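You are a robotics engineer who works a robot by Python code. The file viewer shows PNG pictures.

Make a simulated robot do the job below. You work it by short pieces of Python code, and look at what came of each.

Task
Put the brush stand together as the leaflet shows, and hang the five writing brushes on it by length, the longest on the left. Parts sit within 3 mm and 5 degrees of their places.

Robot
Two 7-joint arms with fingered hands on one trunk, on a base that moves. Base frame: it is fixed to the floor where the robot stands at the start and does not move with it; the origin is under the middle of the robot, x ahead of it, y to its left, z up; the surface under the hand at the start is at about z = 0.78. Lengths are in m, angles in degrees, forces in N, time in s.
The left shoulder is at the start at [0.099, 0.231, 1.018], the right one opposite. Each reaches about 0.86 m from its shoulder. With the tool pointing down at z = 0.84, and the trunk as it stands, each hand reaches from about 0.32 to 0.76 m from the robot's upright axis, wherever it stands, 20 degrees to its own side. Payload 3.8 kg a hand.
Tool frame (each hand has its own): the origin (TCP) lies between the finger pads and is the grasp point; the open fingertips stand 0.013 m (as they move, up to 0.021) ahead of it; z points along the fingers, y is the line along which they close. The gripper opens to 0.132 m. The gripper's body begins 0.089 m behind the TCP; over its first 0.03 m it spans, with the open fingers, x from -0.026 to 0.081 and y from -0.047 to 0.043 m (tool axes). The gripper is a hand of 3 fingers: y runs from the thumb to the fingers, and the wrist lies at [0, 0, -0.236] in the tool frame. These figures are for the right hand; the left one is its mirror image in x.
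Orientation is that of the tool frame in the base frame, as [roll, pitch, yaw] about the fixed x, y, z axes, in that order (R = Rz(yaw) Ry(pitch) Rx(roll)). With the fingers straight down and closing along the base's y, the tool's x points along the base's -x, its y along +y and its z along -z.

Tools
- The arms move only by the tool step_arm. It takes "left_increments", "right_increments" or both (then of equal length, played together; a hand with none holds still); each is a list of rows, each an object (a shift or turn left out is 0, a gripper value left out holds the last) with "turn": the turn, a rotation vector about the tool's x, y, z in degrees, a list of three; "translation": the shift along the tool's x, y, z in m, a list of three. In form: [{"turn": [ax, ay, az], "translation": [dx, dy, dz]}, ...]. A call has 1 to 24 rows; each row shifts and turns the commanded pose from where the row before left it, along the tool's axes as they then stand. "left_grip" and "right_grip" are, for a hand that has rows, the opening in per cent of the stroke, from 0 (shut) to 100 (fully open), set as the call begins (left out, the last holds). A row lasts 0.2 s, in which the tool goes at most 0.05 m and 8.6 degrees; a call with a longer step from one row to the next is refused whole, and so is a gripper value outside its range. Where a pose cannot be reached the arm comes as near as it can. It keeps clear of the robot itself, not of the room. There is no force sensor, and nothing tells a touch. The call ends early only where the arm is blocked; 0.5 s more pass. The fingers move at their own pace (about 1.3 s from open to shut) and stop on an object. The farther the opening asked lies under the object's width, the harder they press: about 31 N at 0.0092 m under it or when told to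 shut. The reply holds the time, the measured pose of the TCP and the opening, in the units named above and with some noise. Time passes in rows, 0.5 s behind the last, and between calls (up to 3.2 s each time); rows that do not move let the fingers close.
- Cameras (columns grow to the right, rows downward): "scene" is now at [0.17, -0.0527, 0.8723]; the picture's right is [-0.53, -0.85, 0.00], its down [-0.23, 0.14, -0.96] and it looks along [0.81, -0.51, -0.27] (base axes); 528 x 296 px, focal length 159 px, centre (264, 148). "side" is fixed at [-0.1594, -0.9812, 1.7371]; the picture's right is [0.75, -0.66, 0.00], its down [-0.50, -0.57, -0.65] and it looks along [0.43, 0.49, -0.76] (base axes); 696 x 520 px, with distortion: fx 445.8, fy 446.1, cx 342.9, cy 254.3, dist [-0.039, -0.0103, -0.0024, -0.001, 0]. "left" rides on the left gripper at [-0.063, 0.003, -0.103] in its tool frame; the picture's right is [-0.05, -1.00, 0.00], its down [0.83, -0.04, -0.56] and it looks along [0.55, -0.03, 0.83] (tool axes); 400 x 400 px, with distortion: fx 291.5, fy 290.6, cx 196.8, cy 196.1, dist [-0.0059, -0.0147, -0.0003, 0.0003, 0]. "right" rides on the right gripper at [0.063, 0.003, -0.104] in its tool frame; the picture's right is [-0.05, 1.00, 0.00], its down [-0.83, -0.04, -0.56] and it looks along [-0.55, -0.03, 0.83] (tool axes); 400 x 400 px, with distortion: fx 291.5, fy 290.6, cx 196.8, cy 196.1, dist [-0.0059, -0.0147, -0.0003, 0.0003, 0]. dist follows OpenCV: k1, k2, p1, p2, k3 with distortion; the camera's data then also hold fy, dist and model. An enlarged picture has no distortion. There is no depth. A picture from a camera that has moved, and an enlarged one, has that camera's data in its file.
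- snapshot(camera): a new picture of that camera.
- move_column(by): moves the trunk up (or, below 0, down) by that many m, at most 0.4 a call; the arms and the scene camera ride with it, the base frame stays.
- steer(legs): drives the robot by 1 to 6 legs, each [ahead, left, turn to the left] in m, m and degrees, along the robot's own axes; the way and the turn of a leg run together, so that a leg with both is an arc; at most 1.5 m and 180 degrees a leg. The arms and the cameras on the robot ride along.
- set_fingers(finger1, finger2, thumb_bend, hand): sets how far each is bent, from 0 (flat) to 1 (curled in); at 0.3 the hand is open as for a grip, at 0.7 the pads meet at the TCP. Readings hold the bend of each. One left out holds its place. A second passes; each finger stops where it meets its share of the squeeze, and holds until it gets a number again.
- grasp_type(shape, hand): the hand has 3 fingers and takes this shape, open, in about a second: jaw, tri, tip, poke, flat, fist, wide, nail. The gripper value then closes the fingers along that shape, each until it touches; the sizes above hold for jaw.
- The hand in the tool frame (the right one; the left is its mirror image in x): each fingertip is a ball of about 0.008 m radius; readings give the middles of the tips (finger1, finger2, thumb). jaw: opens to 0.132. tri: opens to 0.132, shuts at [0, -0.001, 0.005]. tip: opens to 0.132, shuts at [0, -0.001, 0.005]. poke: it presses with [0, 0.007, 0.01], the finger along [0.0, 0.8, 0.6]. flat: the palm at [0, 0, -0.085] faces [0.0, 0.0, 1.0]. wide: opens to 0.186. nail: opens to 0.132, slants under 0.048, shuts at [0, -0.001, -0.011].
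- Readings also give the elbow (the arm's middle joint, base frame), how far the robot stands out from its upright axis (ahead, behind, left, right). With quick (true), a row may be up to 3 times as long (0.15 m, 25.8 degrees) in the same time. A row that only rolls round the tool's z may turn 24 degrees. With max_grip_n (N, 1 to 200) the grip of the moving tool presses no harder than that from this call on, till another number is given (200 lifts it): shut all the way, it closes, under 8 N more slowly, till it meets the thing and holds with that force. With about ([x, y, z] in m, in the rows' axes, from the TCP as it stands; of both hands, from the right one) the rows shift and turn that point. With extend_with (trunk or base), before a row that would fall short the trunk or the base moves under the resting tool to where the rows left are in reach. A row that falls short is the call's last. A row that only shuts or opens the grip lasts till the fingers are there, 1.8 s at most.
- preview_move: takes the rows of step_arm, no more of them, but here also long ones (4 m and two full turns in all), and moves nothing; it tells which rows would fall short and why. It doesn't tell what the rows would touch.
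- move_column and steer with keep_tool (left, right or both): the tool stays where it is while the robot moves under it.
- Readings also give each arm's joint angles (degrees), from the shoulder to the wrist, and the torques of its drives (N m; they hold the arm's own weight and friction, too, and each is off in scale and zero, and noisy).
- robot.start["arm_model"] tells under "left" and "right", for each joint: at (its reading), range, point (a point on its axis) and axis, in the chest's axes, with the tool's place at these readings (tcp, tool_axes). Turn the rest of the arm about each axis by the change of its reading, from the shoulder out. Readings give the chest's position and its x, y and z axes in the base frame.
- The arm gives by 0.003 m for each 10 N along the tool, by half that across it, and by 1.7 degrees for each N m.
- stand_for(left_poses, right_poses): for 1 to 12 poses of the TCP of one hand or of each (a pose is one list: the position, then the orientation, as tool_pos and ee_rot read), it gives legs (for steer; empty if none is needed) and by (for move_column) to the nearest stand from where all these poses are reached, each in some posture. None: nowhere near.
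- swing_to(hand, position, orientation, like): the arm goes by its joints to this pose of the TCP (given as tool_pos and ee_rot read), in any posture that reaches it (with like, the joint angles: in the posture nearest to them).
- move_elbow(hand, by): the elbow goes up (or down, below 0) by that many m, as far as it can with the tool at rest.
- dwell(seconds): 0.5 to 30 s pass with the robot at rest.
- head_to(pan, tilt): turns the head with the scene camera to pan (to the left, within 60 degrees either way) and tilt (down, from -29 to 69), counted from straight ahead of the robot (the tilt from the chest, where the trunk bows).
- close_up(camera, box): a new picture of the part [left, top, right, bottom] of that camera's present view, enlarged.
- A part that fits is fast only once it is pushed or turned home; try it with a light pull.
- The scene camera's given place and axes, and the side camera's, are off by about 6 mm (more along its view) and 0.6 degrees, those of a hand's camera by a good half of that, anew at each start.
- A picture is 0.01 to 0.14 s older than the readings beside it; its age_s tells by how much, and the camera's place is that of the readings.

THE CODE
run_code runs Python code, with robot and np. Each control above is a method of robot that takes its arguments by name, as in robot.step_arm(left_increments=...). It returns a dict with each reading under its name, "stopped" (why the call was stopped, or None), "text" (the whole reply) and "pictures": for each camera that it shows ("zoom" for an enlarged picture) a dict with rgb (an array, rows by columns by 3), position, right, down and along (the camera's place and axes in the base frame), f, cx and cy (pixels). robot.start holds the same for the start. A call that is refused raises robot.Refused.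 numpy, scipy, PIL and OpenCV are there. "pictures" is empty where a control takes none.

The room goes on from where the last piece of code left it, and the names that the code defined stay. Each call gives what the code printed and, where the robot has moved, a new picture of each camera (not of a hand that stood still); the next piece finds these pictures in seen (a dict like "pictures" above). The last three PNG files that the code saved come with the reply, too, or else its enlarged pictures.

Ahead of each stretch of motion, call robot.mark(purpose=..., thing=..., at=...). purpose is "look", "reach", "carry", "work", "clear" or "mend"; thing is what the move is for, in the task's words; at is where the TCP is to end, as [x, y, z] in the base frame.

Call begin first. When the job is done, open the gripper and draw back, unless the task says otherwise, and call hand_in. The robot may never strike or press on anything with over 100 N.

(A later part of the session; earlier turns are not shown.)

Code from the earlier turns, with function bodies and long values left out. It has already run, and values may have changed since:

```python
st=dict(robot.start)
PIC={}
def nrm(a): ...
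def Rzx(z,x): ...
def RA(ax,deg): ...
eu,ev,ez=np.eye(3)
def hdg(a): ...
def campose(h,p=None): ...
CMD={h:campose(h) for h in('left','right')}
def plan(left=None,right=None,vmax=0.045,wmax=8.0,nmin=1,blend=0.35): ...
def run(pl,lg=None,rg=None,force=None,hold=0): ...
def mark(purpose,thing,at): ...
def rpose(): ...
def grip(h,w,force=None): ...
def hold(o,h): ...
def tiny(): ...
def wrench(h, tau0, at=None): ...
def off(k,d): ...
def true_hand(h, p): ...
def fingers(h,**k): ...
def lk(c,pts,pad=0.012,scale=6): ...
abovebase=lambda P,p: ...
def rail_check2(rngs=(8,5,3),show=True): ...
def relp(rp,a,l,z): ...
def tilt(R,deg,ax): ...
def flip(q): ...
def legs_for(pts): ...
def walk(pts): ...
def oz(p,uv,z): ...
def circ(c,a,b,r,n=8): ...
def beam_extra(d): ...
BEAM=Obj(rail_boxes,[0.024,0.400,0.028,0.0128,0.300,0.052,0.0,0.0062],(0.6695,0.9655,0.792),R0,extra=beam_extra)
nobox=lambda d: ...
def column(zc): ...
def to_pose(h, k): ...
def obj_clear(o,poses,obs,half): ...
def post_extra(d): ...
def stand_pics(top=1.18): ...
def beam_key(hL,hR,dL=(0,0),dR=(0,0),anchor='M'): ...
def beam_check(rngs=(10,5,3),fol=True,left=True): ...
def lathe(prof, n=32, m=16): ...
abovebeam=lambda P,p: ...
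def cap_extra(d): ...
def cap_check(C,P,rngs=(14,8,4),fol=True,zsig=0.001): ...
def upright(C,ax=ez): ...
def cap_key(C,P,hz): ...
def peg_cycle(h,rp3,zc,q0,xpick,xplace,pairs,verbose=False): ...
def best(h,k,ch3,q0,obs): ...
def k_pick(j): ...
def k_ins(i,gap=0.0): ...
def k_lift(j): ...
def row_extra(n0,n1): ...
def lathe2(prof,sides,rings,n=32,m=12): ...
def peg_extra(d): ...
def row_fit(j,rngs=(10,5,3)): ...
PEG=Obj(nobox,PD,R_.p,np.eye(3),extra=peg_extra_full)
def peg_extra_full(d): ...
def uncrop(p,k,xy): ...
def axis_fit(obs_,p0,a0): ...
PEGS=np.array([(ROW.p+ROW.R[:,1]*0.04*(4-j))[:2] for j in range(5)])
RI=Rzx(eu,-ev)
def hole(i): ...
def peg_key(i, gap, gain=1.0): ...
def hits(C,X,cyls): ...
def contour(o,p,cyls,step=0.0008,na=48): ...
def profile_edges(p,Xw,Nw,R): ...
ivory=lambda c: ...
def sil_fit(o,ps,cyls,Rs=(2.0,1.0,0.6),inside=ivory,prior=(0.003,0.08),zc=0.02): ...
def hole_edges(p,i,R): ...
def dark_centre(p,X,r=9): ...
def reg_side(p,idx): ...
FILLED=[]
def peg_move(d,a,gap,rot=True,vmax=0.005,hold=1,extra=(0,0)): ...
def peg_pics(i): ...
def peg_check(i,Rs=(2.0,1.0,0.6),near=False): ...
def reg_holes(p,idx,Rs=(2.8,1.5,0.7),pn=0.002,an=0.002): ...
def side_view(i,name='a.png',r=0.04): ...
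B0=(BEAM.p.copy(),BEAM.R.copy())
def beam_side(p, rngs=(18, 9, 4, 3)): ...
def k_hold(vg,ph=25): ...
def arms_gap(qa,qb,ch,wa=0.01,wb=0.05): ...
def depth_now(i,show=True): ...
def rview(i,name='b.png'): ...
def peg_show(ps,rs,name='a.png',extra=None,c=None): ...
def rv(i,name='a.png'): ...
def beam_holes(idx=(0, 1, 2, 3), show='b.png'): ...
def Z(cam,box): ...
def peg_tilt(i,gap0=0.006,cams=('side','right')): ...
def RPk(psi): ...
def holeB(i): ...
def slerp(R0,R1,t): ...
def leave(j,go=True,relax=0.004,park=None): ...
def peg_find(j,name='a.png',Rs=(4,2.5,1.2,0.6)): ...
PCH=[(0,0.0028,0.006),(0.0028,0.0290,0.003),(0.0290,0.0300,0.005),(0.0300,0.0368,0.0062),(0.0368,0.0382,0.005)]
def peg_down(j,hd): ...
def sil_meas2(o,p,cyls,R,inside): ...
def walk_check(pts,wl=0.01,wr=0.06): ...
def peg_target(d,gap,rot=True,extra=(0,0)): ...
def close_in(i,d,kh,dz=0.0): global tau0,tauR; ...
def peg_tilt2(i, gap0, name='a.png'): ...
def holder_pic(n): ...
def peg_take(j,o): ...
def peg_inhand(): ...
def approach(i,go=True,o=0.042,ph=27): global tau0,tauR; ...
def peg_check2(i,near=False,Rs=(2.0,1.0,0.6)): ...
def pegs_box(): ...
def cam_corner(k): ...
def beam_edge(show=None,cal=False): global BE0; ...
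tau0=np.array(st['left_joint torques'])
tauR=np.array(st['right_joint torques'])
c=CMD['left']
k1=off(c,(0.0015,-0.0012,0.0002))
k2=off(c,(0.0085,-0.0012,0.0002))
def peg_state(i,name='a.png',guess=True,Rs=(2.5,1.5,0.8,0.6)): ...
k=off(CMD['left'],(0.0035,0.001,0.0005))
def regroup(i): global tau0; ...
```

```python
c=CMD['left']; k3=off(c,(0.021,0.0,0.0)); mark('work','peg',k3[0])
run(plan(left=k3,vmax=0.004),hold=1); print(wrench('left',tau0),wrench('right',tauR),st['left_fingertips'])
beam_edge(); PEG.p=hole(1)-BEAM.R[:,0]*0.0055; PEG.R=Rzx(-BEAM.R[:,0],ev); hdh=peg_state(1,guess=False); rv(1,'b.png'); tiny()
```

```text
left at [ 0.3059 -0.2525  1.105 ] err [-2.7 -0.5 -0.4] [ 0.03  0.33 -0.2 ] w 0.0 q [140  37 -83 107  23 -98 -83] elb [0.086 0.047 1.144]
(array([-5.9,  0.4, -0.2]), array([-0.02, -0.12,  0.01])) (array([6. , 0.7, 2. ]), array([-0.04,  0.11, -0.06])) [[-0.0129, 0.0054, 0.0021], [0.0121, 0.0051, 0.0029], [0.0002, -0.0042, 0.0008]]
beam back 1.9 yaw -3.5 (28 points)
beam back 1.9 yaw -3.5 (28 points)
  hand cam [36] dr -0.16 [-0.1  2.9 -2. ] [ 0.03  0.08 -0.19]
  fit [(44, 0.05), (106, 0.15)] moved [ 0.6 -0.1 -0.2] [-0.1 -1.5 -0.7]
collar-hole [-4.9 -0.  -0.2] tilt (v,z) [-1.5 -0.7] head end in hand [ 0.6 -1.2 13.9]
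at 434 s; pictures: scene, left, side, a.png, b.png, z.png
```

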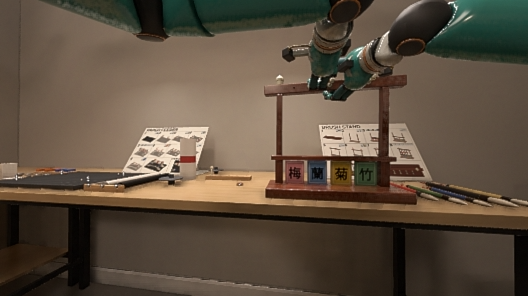

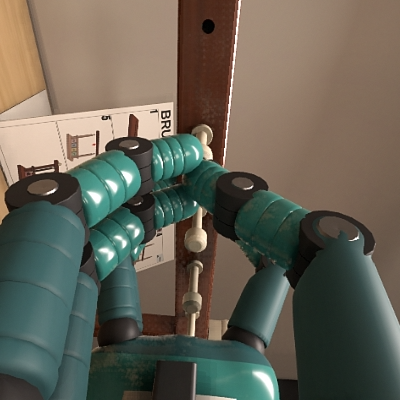

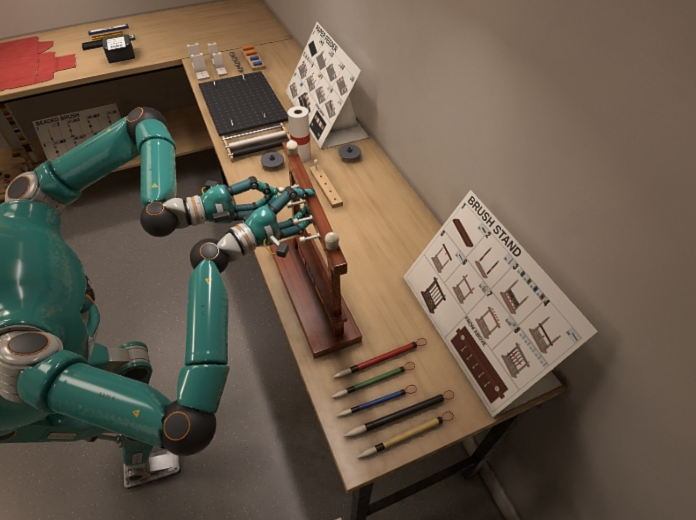

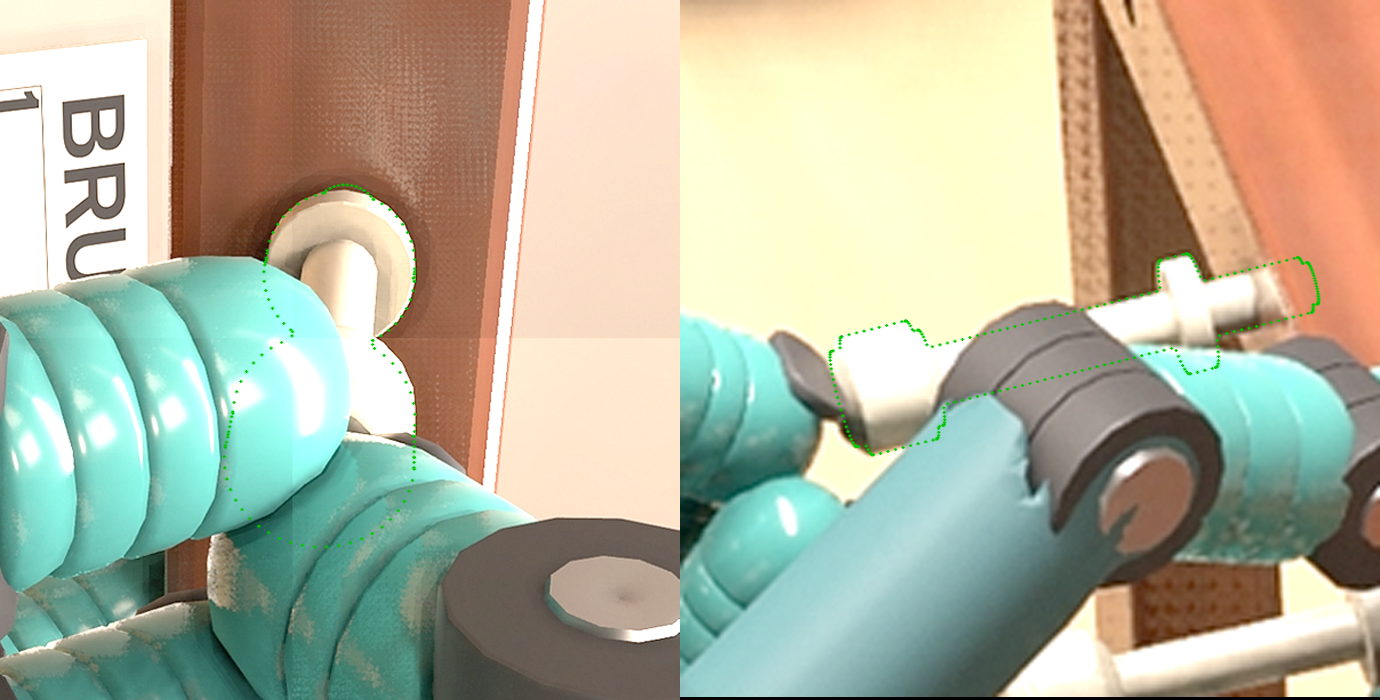

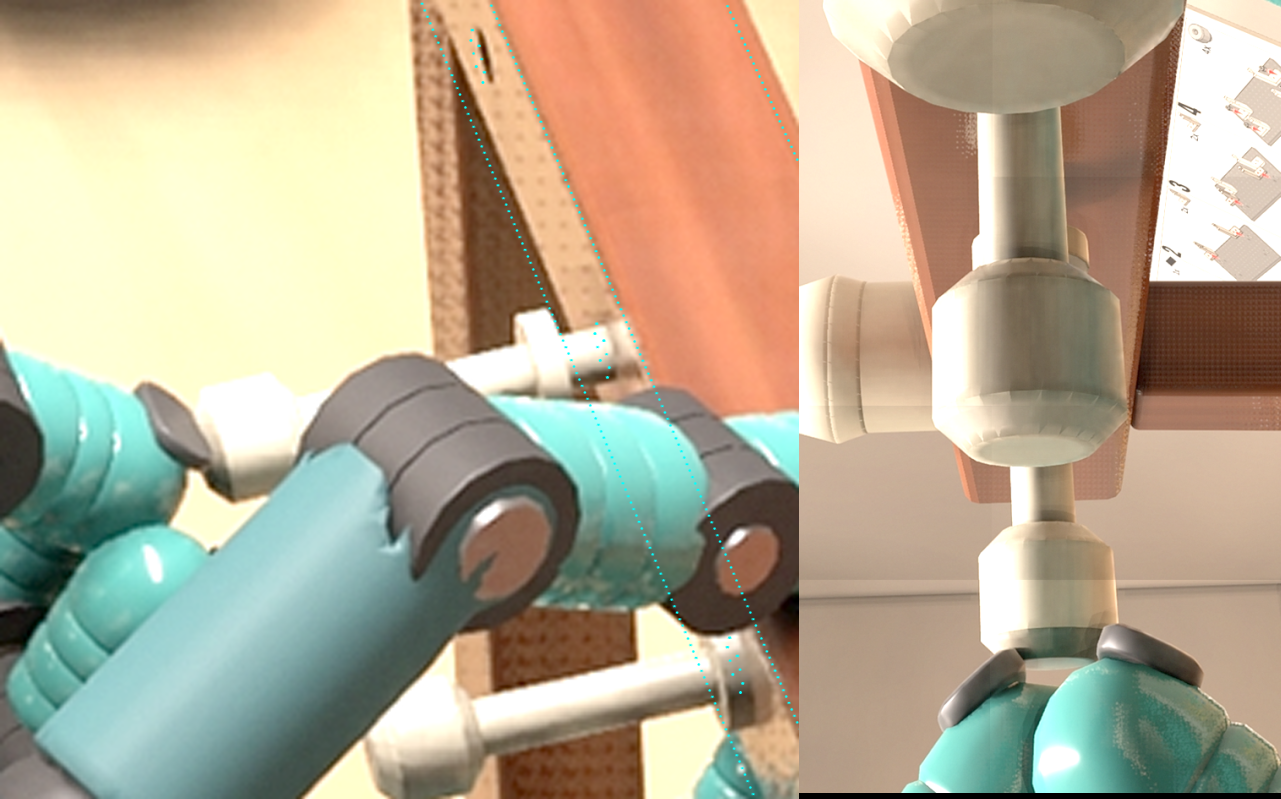

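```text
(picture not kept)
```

```python
c=CMD['left']; k1=off(c,(0.002,0.0016,0.0005)); k2=off(c,(0.0115,0.0024,0.0005)); mark('work','peg',k2[0])
run(plan(left=[k1,k2],vmax=0.0025,blend=0.3),hold=1); print(wrench('left',tau0),wrench('right',tauR),st['left_fingertips'])
beam_edge(); PEG.p=hole(1)-BEAM.R[:,0]*0.0005; PEG.R=Rzx(-BEAM.R[:,0],ev); hdh=peg_state(1,guess=False); rv(1,'b.png'); tiny()
```

```text
left at [ 0.3144 -0.2503  1.1052] err [-5.6 -0.7 -0.6] [-0.03  0.17 -0.33] w 0.0 q [140  38 -83 106  23 -96 -83] elb [0.085 0.053 1.138]
(array([-9.5,  0.4,  0.8]), array([ 0.07, -0.07, -0.15])) (array([ 7.7, -0.8,  1.4]), array([ 0.03, -0.05,  0.15])) [[-0.0119, 0.0035, 0.0029], [0.0121, 0.0047, 0.0025], [-0.0007, -0.0051, -0.0001]]
beam back 2.9 yaw -4.2 (28 points)
beam back 2.9 yaw -4.2 (28 points)
  hand cam [36] dr -0.16 [-0.1  3.6 -1.2] [ 0.03  0.09 -0.19]
  fit [(33, 0.12), (140, 0.08)] moved [ 0.8 -0.4  0.2] [0.1 1.5 0.8]
collar-hole [ 0.3 -0.4  0.2] tilt (v,z) [1.5 0.8] head end in hand [ 1.4 -1.7 12.2]
at 435 s; pictures: scene, left, side, a.png, b.png, z.png
```

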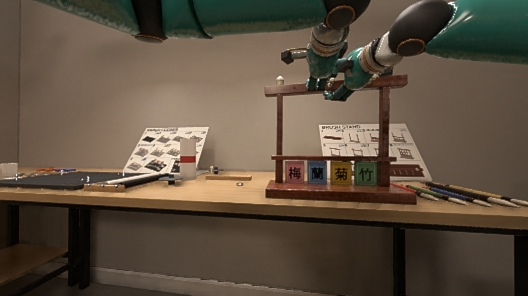

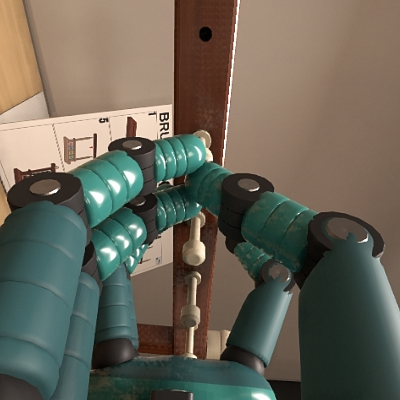

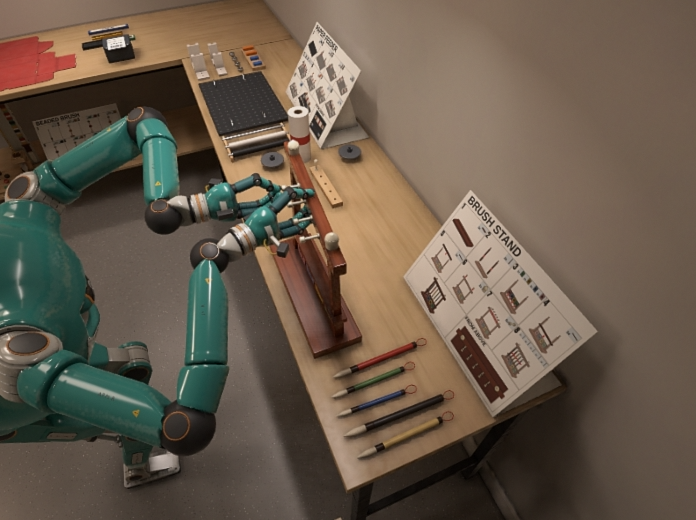

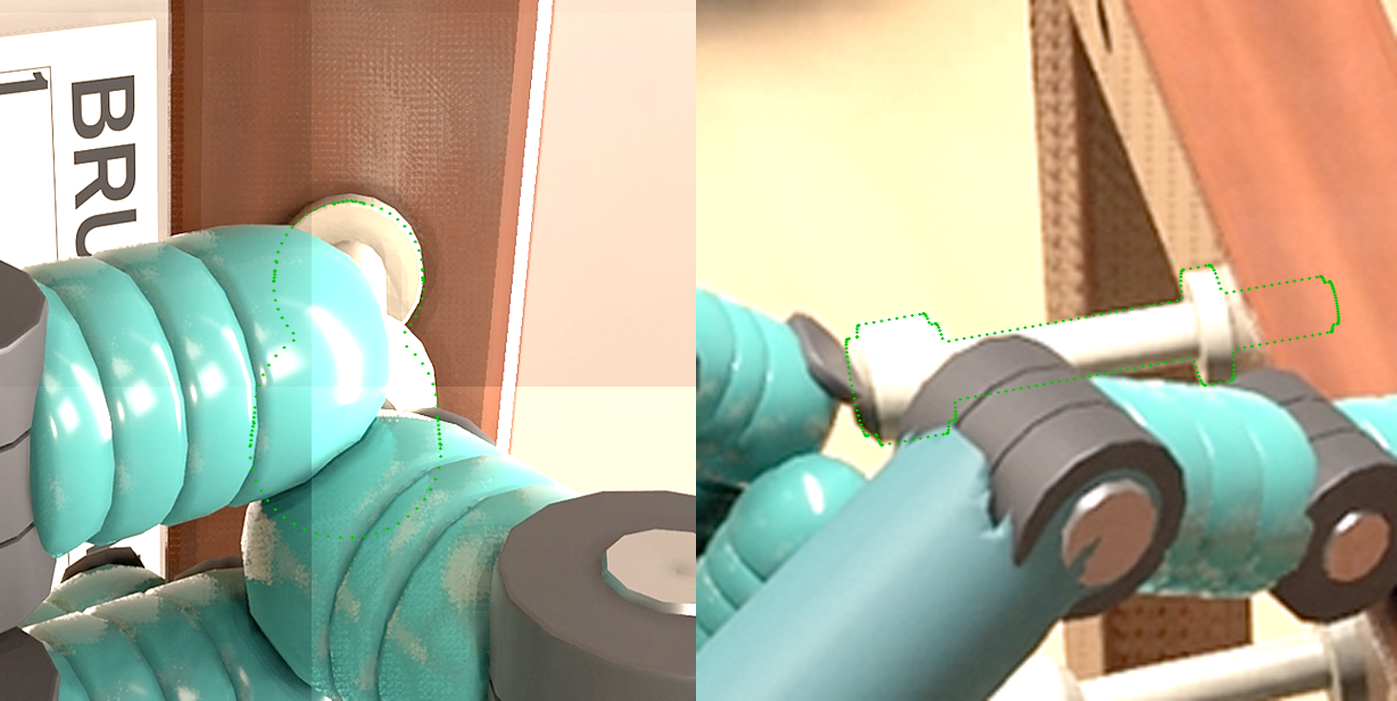

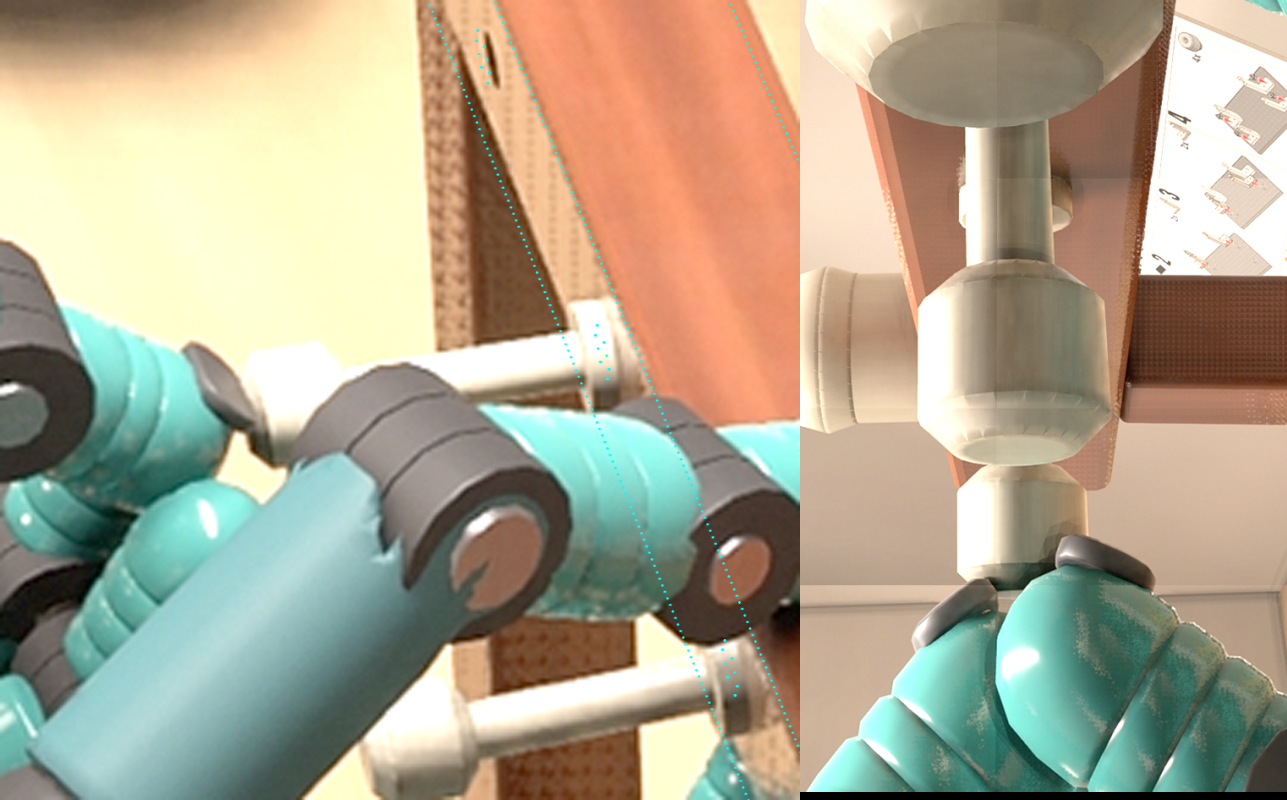

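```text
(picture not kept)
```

```python
k=off(CMD['left'],(0.003,-0.0003,0.0)); mark('work','peg',k[0])
run(plan(left=k,vmax=0.002),hold=1); print(wrench('left',tau0),wrench('right',tauR),st['left_fingertips'])
beam_edge(); PEG.p=hole(1); PEG.R=Rzx(-BEAM.R[:,0],ev); hdh=peg_state(1,guess=False); FILLED.append(1)
PEGS[0]=np.array(PEGS[0])+(0.0005,-0.003)
park=(np.array([0.33,-0.60,1.05]),Rzx(hdg(-4),hdg(-94)))
leave(0,go=False,relax=0.0,park=park); tiny()
```

```text
left at [ 0.3156 -0.2509  1.1075] err [-7.5 -1.   1.6] [ 0.    0.   -0.25] w 0.0 q [140  37 -83 105  23 -96 -83] elb [0.088 0.05  1.142]
(array([-14.4,   0.1,   1. ]), array([ 0.  , -0.08,  0.01])) (array([10.3, -0.3,  1.4]), array([ 0.04, -0.05,  0.11])) [[-0.0119, 0.0035, 0.0029], [0.0121, 0.0047, 0.0025], [-0.0004, -0.0036, 0.0004]]
beam back 3.9 yaw -4.0 (28 points)
beam back 3.9 yaw -4.0 (28 points)
  hand cam [36] dr -0.16 [-0.1  3.3 -2.4] [ 0.03  0.08 -0.2 ]
  fit [(34, 0.08), (121, 0.15)] moved [ 0.7 -0.1  0.2] [ 0.1  1.6 -1.9]
collar-hole [ 0.7 -0.1  0.2] tilt (v,z) [ 1.6 -1.9] head end in hand [ 0.4  0.9 12.5]
 left 16 rows q [ 109   73  -59   75   91 -102  -88] elb [0.02 0.26 1.05] min clear 99 caps @0 end 116 margin 6 jump 8 err 0.0
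 right 8 rows q [ 63 112 -34 121   1 -41 -72] elb [-0.16 -0.73  1.1 ] min clear 102 stand_beam @5 end 108 margin 6 jump 8 err 0.0
  walk 0.25 [(68, 'flange'), (82, 'stand_beam')]
  walk 0.5 [(55, 'roll'), (62, 'stand_beam')]
  walk 0.75 [(25, 'roll'), (55, 'stand_beam')]
  walk 1 [(22, 'pegs'), (48, 'stand_beam')]
at 436 s; pictures: scene, side, a.png, z.png
```

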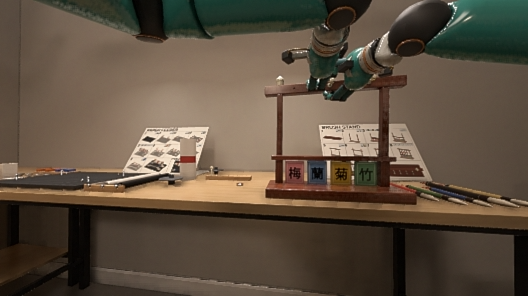

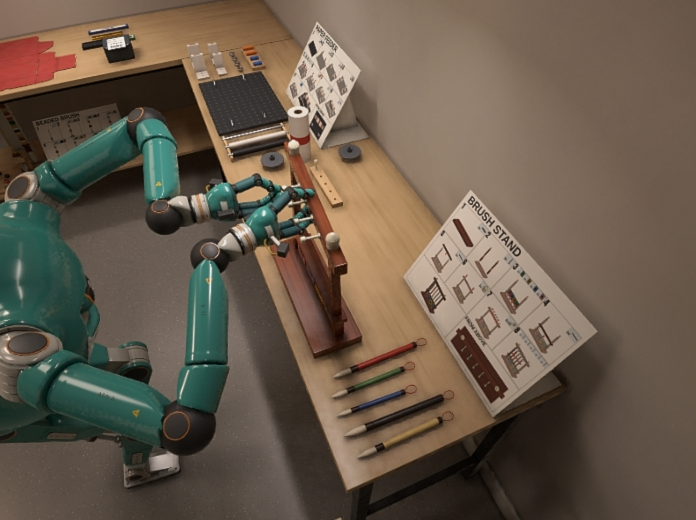

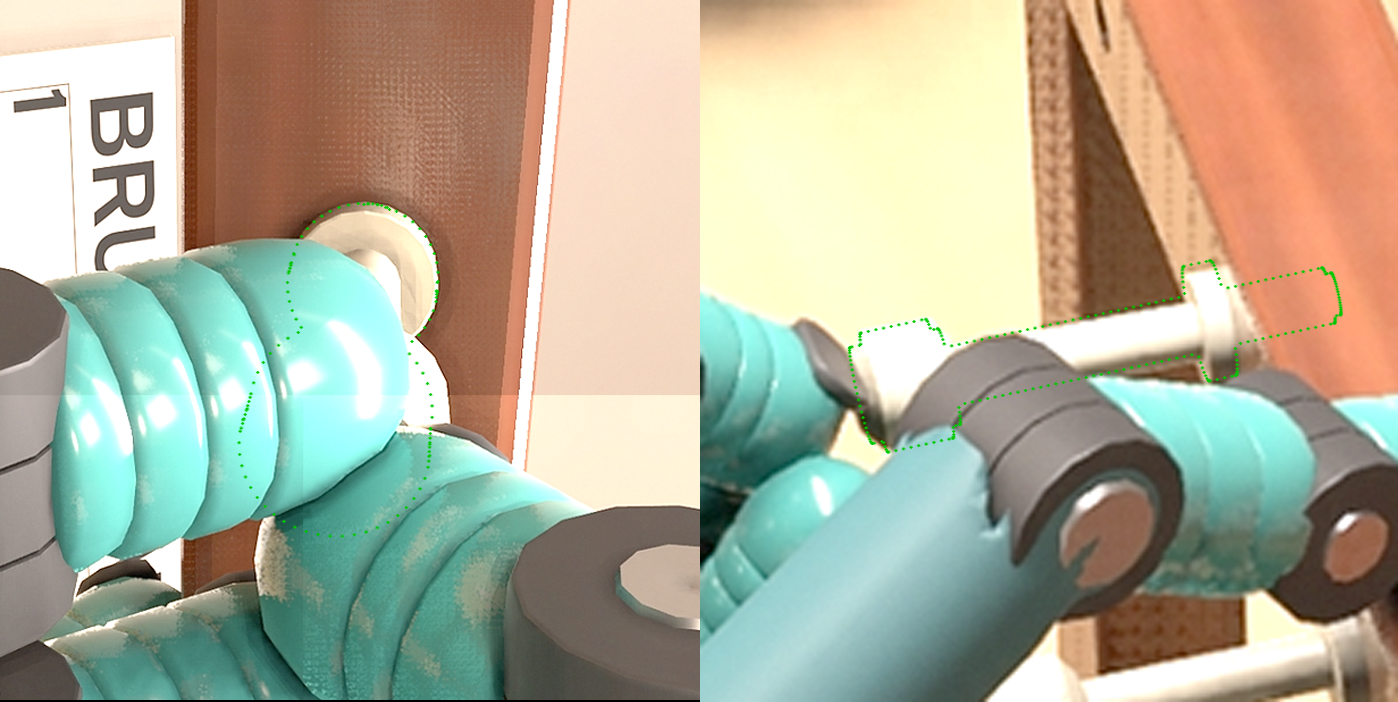

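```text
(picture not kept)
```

```python
leave(0,relax=0.0,park=park)
beam_edge('b.png'); holder_pic(1)
tgt=[(-0.075,rpose()[1]-0.012,0)]
if walk_check(tgt,0.022)>0.018:
    mark('reach','peg',np.r_[PEGS[0],0.872]); walk(tgt); print(CMD['left'][0]); o,p,hd=peg_find(0)
```

```text
left 16 rows q [ 109   73  -59   75   91 -102  -88] elb [0.02 0.26 1.05] min clear 99 caps @0 end 116 margin 6 jump 8 err 0.0
 right 8 rows q [ 63 112 -34 121   1 -41 -72] elb [-0.16 -0.73  1.1 ] min clear 102 stand_beam @5 end 108 margin 6 jump 8 err 0.0
  walk 0.25 [(68, 'flange'), (82, 'stand_beam')]
  walk 0.5 [(55, 'roll'), (62, 'stand_beam')]
  walk 0.75 [(25, 'roll'), (55, 'stand_beam')]
  walk 1 [(22, 'pegs'), (48, 'stand_beam')]
left at [ 0.3016 -0.2474  1.1042] err [ 0.5  2.5 -1.6] [-0.04  0.18  0.23] w 0.001 q [142  38 -84 108  24 -99 -82] elb [0.087 0.048 1.147]
right at [ 0.3665 -0.3074  1.1013] err [ 1.6  0.1 -1.7] [-0.16 -0.25  0.05] w 0.0256 q [  98   68  -42  117   20  -57 -114] elb [ 0.03  -0.636  1.001]
left at [0.2916 0.1551 0.8719] err [-1.7  1.3 -0.1] [-0.07 -0.26 -0.  ] w 0.0229 q [116  76 -72  75  97 -97 -88] elb [0.019 0.262 1.067]
right at [ 0.3316 -0.6002  1.0508] err [ 1.6 -0.2  0.8] [-0.21 -0.36  0.14] w 0.0596 q [ 64 111 -34 121   1 -41 -72] elb [-0.16  -0.732  1.099]
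beam back 0.1 yaw 0.0 (28 points)
walk clearance {'left': (21, 'pegs'), 'right': (59, 'stand_beam')}
robot [-0.073 -0.206 -0.3  ] chest [-0.02  -0.205  1.011]
[0.5338 0.143  0.8715]
  fit [(104, 0.07)] moved [ 2.4  1.6 -0.1] [-0.1 -0.  -0. ]
peg [0.5392 0.1554 0.7976] head in the hand frame [ -0.3 -13.5  41.2]
at 444 s; pictures: scene, right, left, side, b.png, c.png, a.png
```

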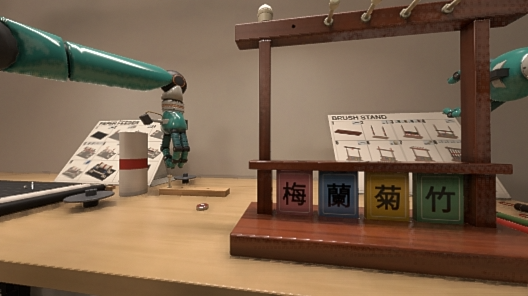

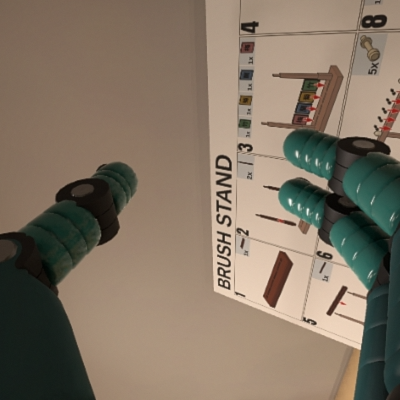

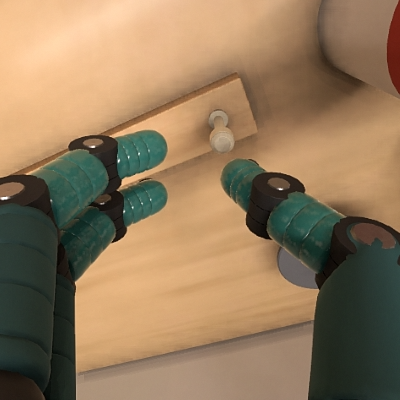

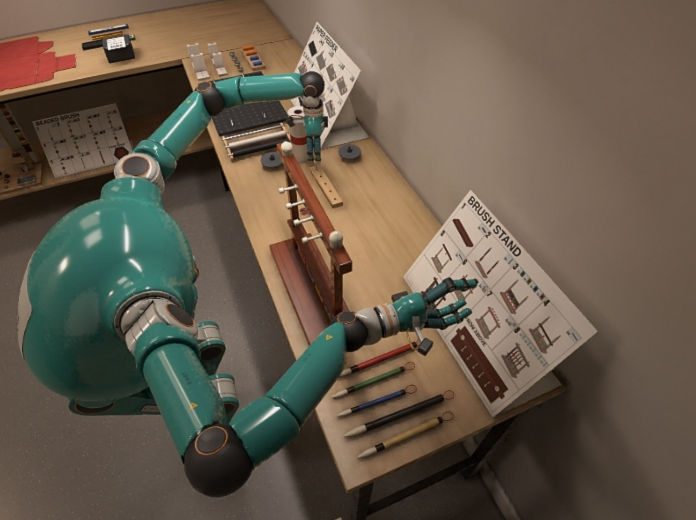

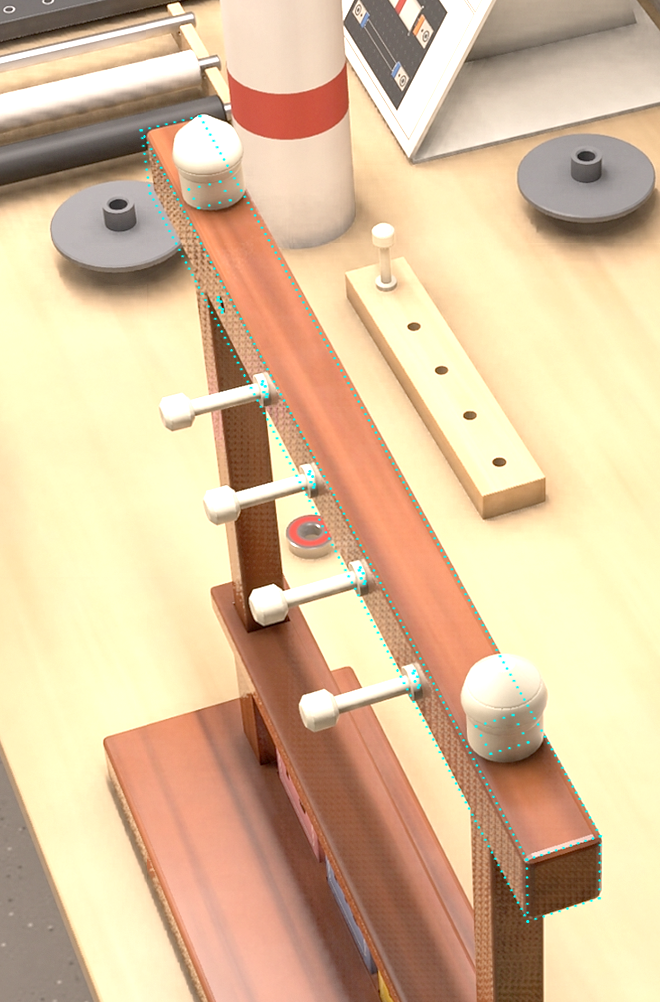

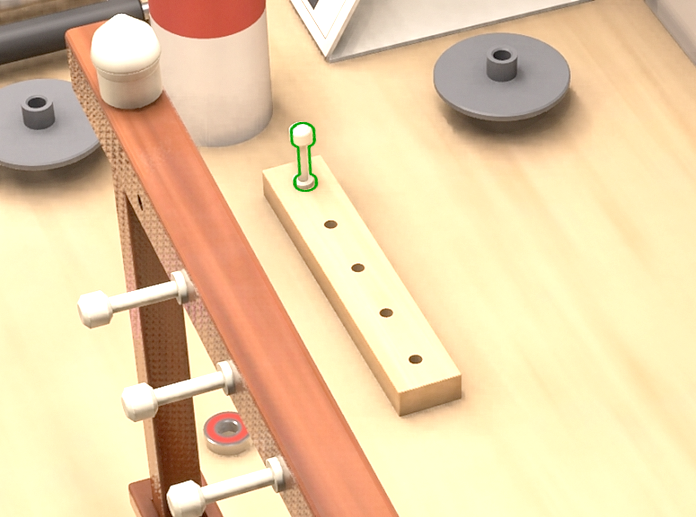

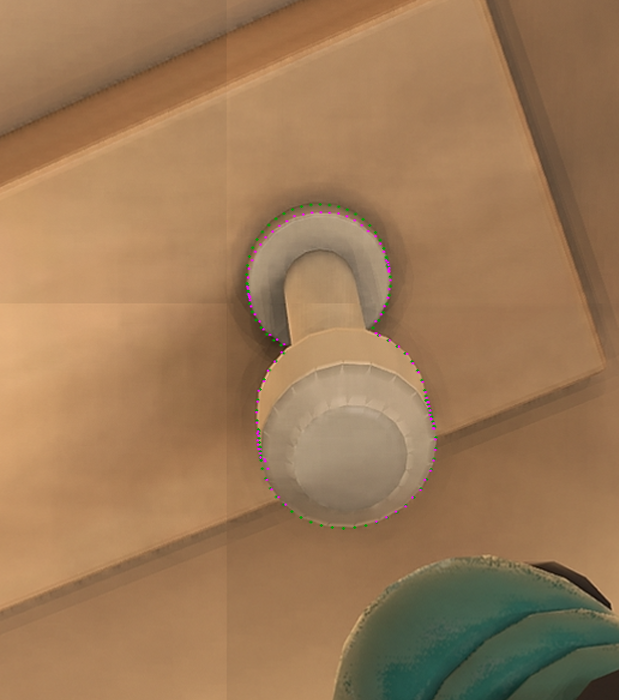

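```python
PEGS[0]=hd[:2].copy(); HT=np.array([0.0013,0.0043,0.0052]); o,p,hd=peg_down(0,hd+(0.0012,0,-0.0003)); tiny()
```

```text
left at [0.5408 0.1599 0.8357] err [-0.3  0.1  0.5] [-0.1  -0.04 -0.1 ] w 0.0229 q [112  76 -72  73  96 -93 -91] elb [0.258 0.256 1.053]
  fit [(128, 0.05)] moved [ 0.1 -1.4 -0.1] [-0.1  0.  -0. ]
peg [0.5394 0.1539 0.7976] head in the hand frame [1.2 6.  5.4]
at 446 s; pictures: scene, left, side, a.png, z.png
```

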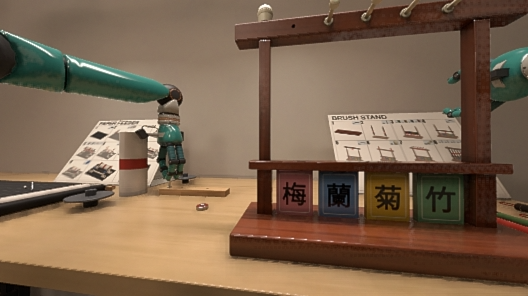

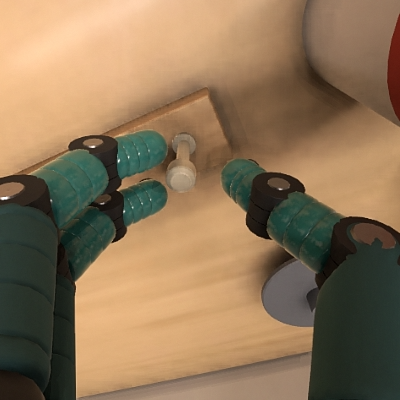

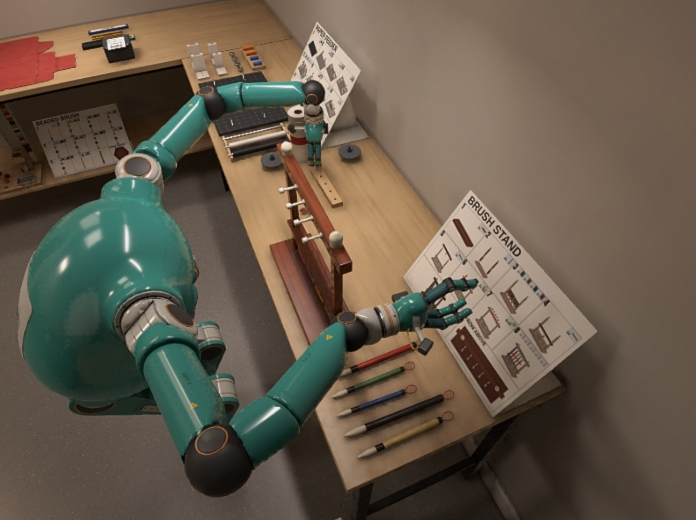

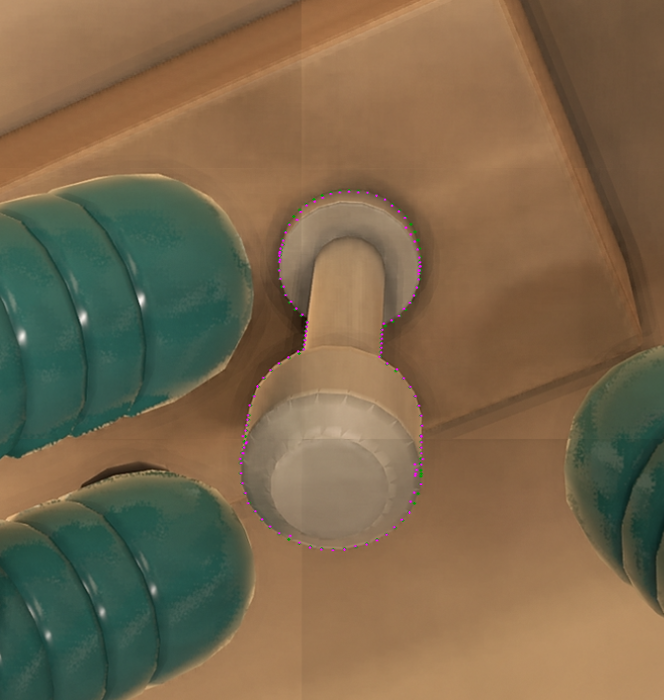

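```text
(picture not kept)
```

```python
fingers('left',finger1=0.699,finger2=0.699,thumb_bend=0.702)
PEG.p=o.p.copy(); PEG.R=np.eye(3); hold(PEG,'left')
k=off(CMD['left'],(0,0,0.028)); k2=off(CMD['left'],(-0.01,-0.035,0.062)); mark('carry','peg',k2[0])
run(plan(left=[k,k2],vmax=0.012,blend=0.25),hold=1); peg_inhand()
BEAM.p,BEAM.R=B0[0].copy(),B0[1].copy()
tgt=[(-0.31,holeB(0)[1]+0.05,0)]
if st['left_gripper_width']>0.004 and walk_check(tgt)>0.028:
    mark('carry','peg',hole(0)-(0.06,0,0)); walk(tgt); kh=approach(0,go=False,o=0.054,ph=18)
tiny()
```

```text
tips [[-0.0122, 0.0099, 0.0059], [0.0126, 0.0106, 0.0049], [0.0002, -0.0099, 0.004]] w 0.008 [0.69, 0.68, 0.7]
left at [0.5323 0.1229 0.8961] err [ 1.3 -1.9 -1.1] [-0.02  0.12 -0.01] w 0.0065 q [ 118   74  -69   76   97 -101  -86] elb [0.264 0.241 1.07 ]
  fit [(83, 0.07)] moved [-0.3  2.   0.5] [ 1.8 -1.5 -0. ]
rel [ 0.9  4.  36.9] [  2.2   0.2 -57.3]
walk clearance {'left': (43, 'roll'), 'right': (43, 'stand_beam')}
robot [-0.312 -0.149  0.3  ] chest [-0.256 -0.149  1.012]
 left 16 rows q [ 147   38  -89  110   26 -100  -76] elb [0.08 0.09 1.17] min clear 98 caps @15 end 98 margin 7 jump 8 err 0.0
 right 9 rows q [  92   69  -33  128   21  -65 -115] elb [ 0.02 -0.61  0.98] min clear 70 caps @8 end 70 margin 8 jump 14 err 0.1
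peg clearance (np.float64(0.00965530423839013), 'stand_beam', 15)
arms gap 0.023868214209204142 0.02029910461797899
at 451 s; pictures: scene, right, left, side, a.png, z.png
```

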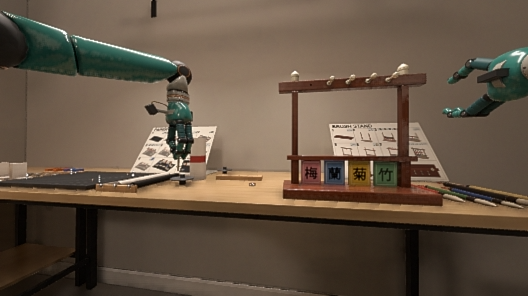

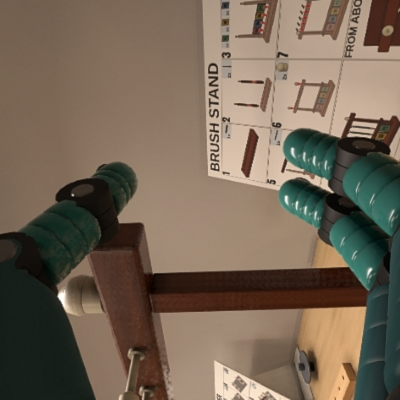

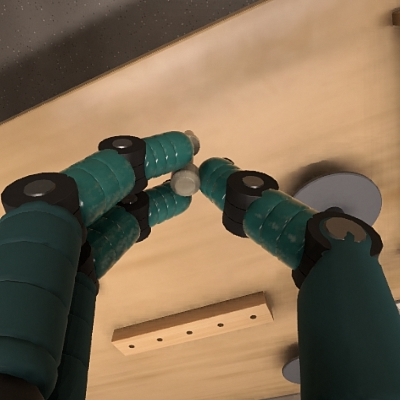

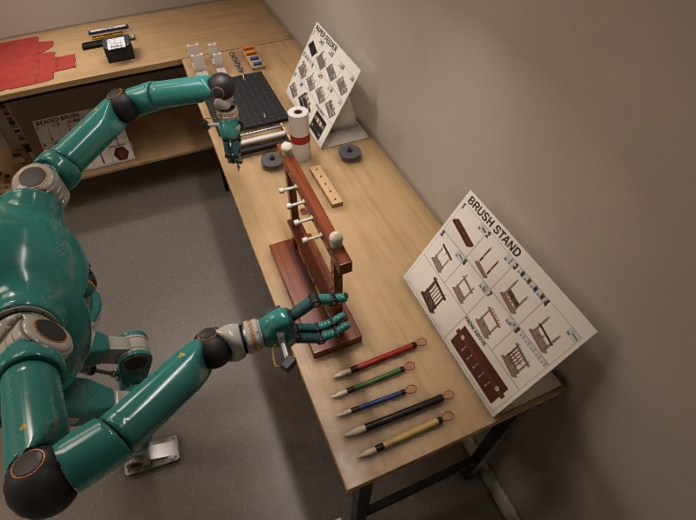

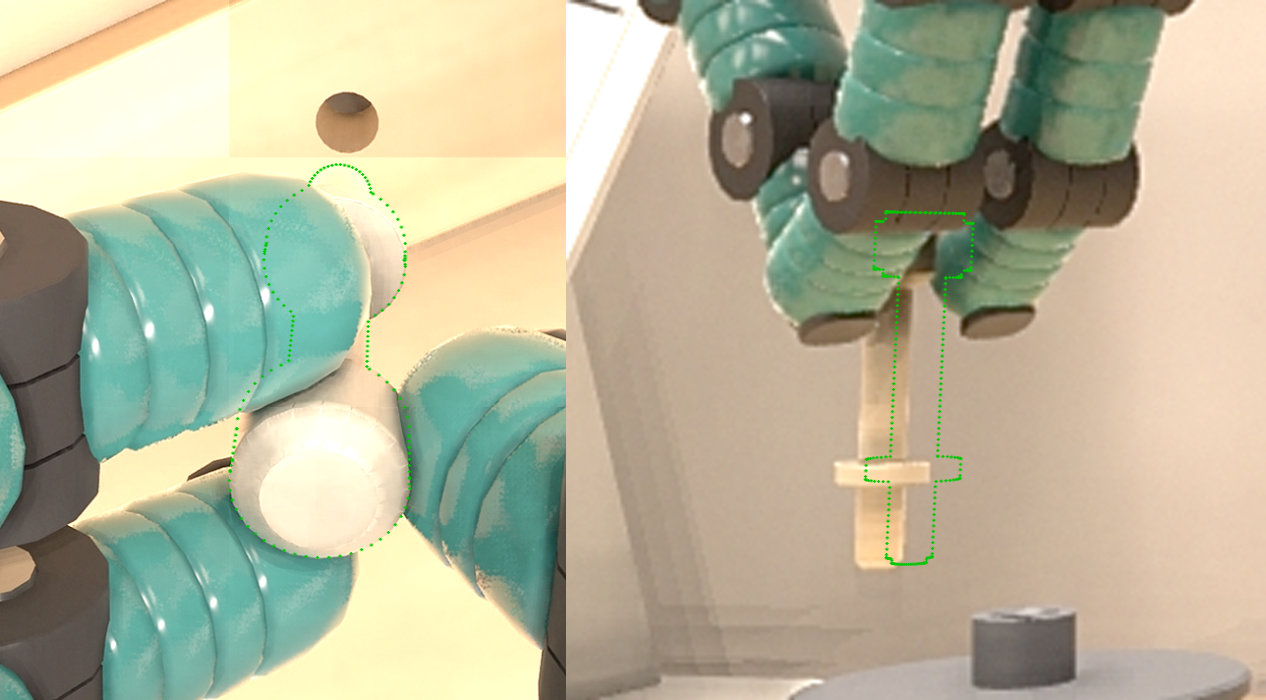

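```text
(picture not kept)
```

```python
PEG.rel=(np.array([0.0011,0.004,0.0372]),Rzx(nrm(np.array([0.035,0.004,-1])),eu))
kh=approach(0,o=0.054,ph=18); c=campose('right'); print(cam_corner(c),(c[0]-kh[0])*1000)
if np.abs(c[0]-kh[0]).max()<0.004:
    mark('work','top beam',CMD['right'][0]); grip('right',0.0,force=200); tau0=np.array(st['left_joint torques']); tauR=np.array(st['right_joint torques'])
    beam_edge('b.png'); d,a=peg_check2(0,Rs=(3,2,1,0.6))
tiny()
```

```text
left 16 rows q [145  40 -88 112  25 -97 -77] elb [0.08 0.1  1.16] min clear 98 caps @15 end 98 margin 8 jump 9 err 0.0
 right 9 rows q [  92   69  -33  128   21  -65 -115] elb [ 0.02 -0.61  0.98] min clear 70 caps @8 end 70 margin 8 jump 14 err 0.1
peg clearance (np.float64(0.009655304238390075), 'stand_beam', 15)
arms gap 0.027007492125515373 0.02516989730205244
left at [ 0.2966 -0.1979  1.1066] err [ 0.4  0.2 -1.1] [ 0.03  0.17 -0.03] w 0.0062 q [147  40 -90 112  26 -96 -76] elb [0.079 0.105 1.169]
right at [ 0.3656 -0.2544  1.1019] err [ 0.7  1.1 -1.1] [-0.28 -0.22  0.11] w 0.0596 q [  96   65  -38  119   19  -60 -116] elb [ 0.043 -0.587  0.986]
[ 0.3062 -0.359   1.1021] [ 0.6522  1.134  -1.1475]
right at [ 0.3654 -0.2543  1.1023] err [ 0.5  1.2 -0.7] [-0.3  -0.21  0.11] w 0.0242 q [  97   65  -38  119   19  -60 -116] elb [ 0.043 -0.587  0.986]
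   tips [[0.0117, 0.0172, 0.0051], [-0.0121, 0.0177, 0.0055], [0.0003, -0.0246, 0.0039]]
beam back -0.5 yaw 0.0 (27 points)
  hand cam [22] dr 0.02 [-0.4  2.1 -0.9] [ 0.02  0.09 -0.19]
  fit [(68, 0.05), (74, 0.2)] moved [-1.1  0.8  0.3] [ 0.  -0.3 -0.7]
tip - hole [-12.5   3.3  -1.6] axis (v,z) deg [0.2 0.4] rel [ 0.3  3.7 36.1]
at 458 s; pictures: scene, right, left, side, b.png, a.png, z.png
```

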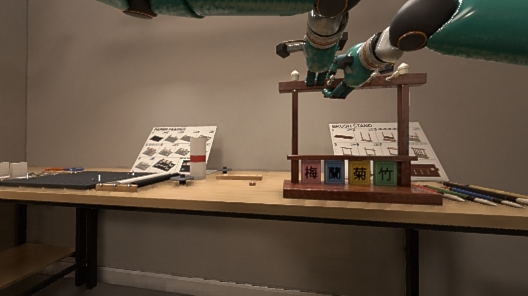

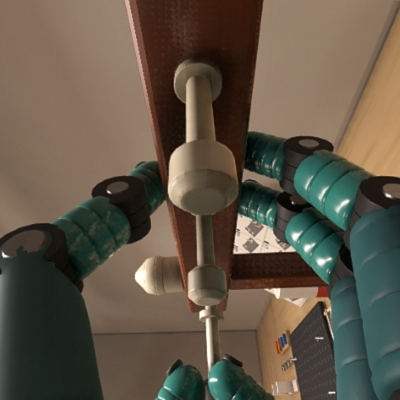

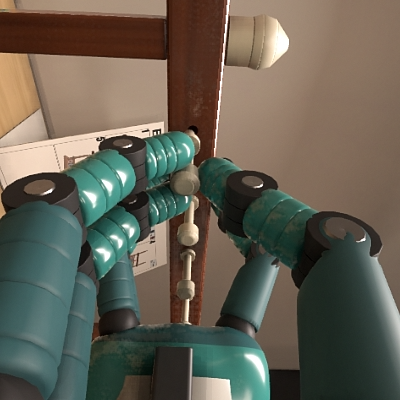

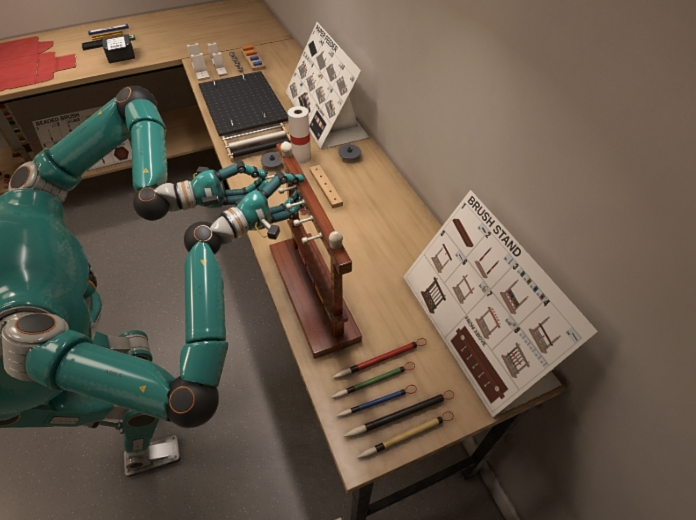

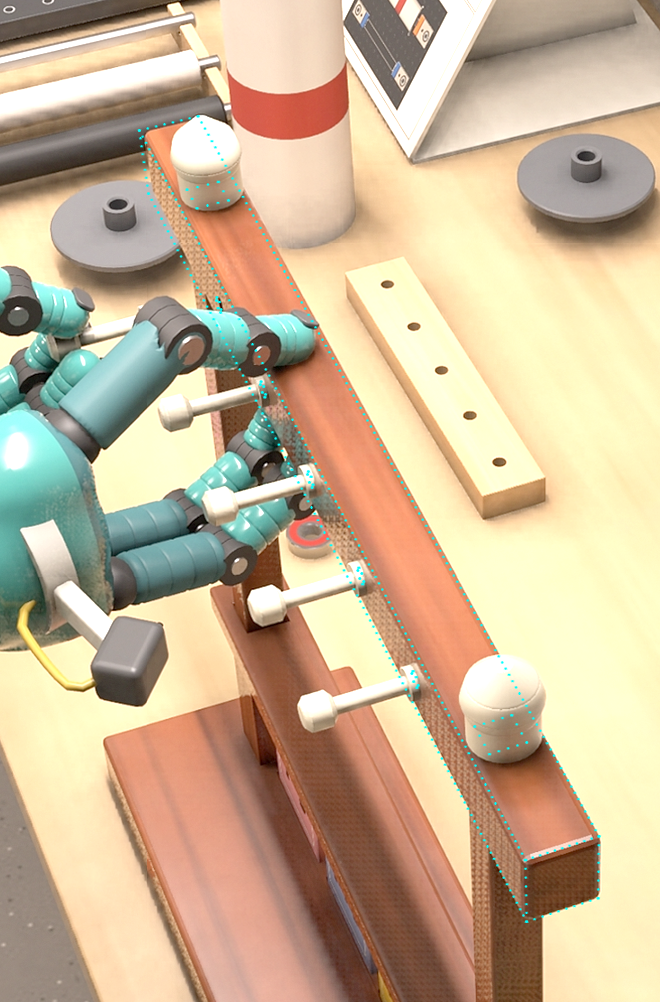

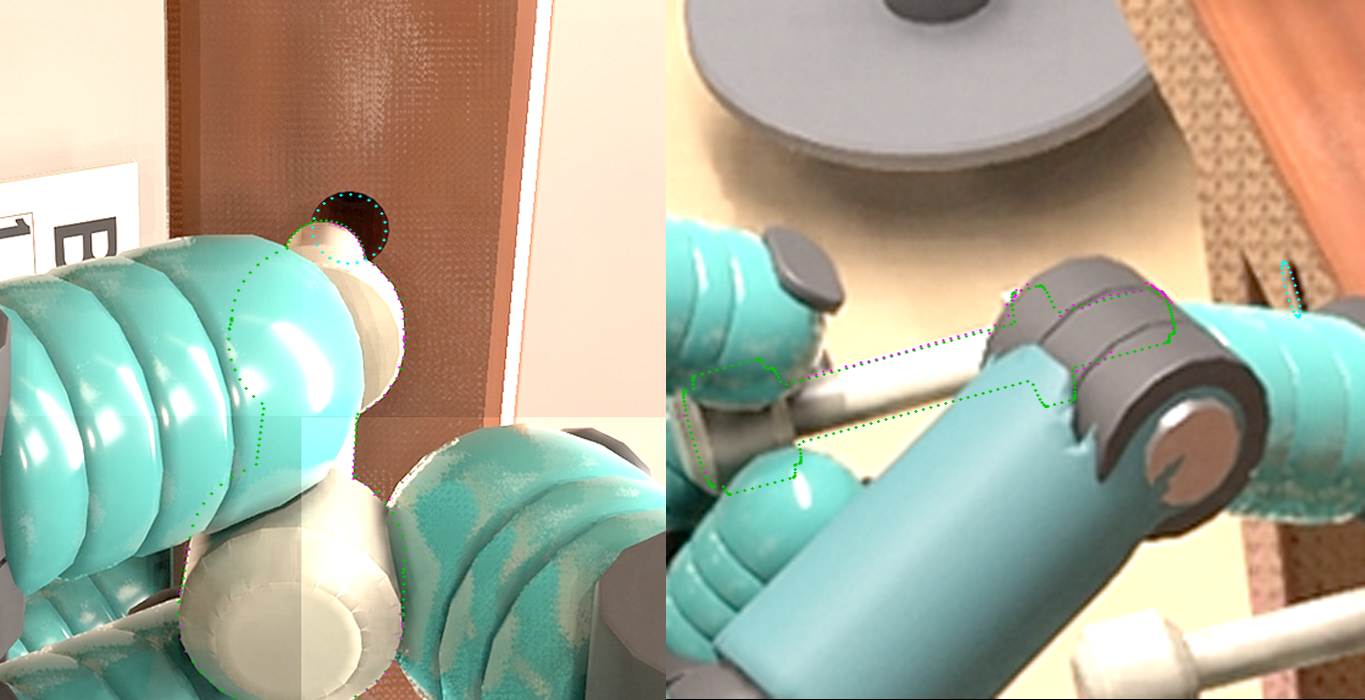

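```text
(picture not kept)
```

```python
k=peg_target(d,0.002,extra=(-0.0008,0)); mark('carry','peg',k[0])
run(plan(left=[off(k,(-0.005,0,0)),k],vmax=0.005,wmax=1.5),hold=1); d,a=peg_check2(0,near=True); tiny()
```

```text
left at [ 0.3068 -0.1998  1.1096] err [ 0.   2.2 -0.2] [-0.04 -0.24  0.15] w 0.0062 q [146  40 -90 110  25 -95 -77] elb [0.077 0.1   1.168]
  fit [(72, 0.04), (53, 0.18)] moved [-0.6  0.1 -0.1] [-0.   0.2  0.1]
tip - hole [-2.9  1.4  1.2] axis (v,z) deg [-0.   0.4] rel [ 0.2  3.8 35.5]
at 459 s; pictures: scene, left, side, a.png, z.png
```

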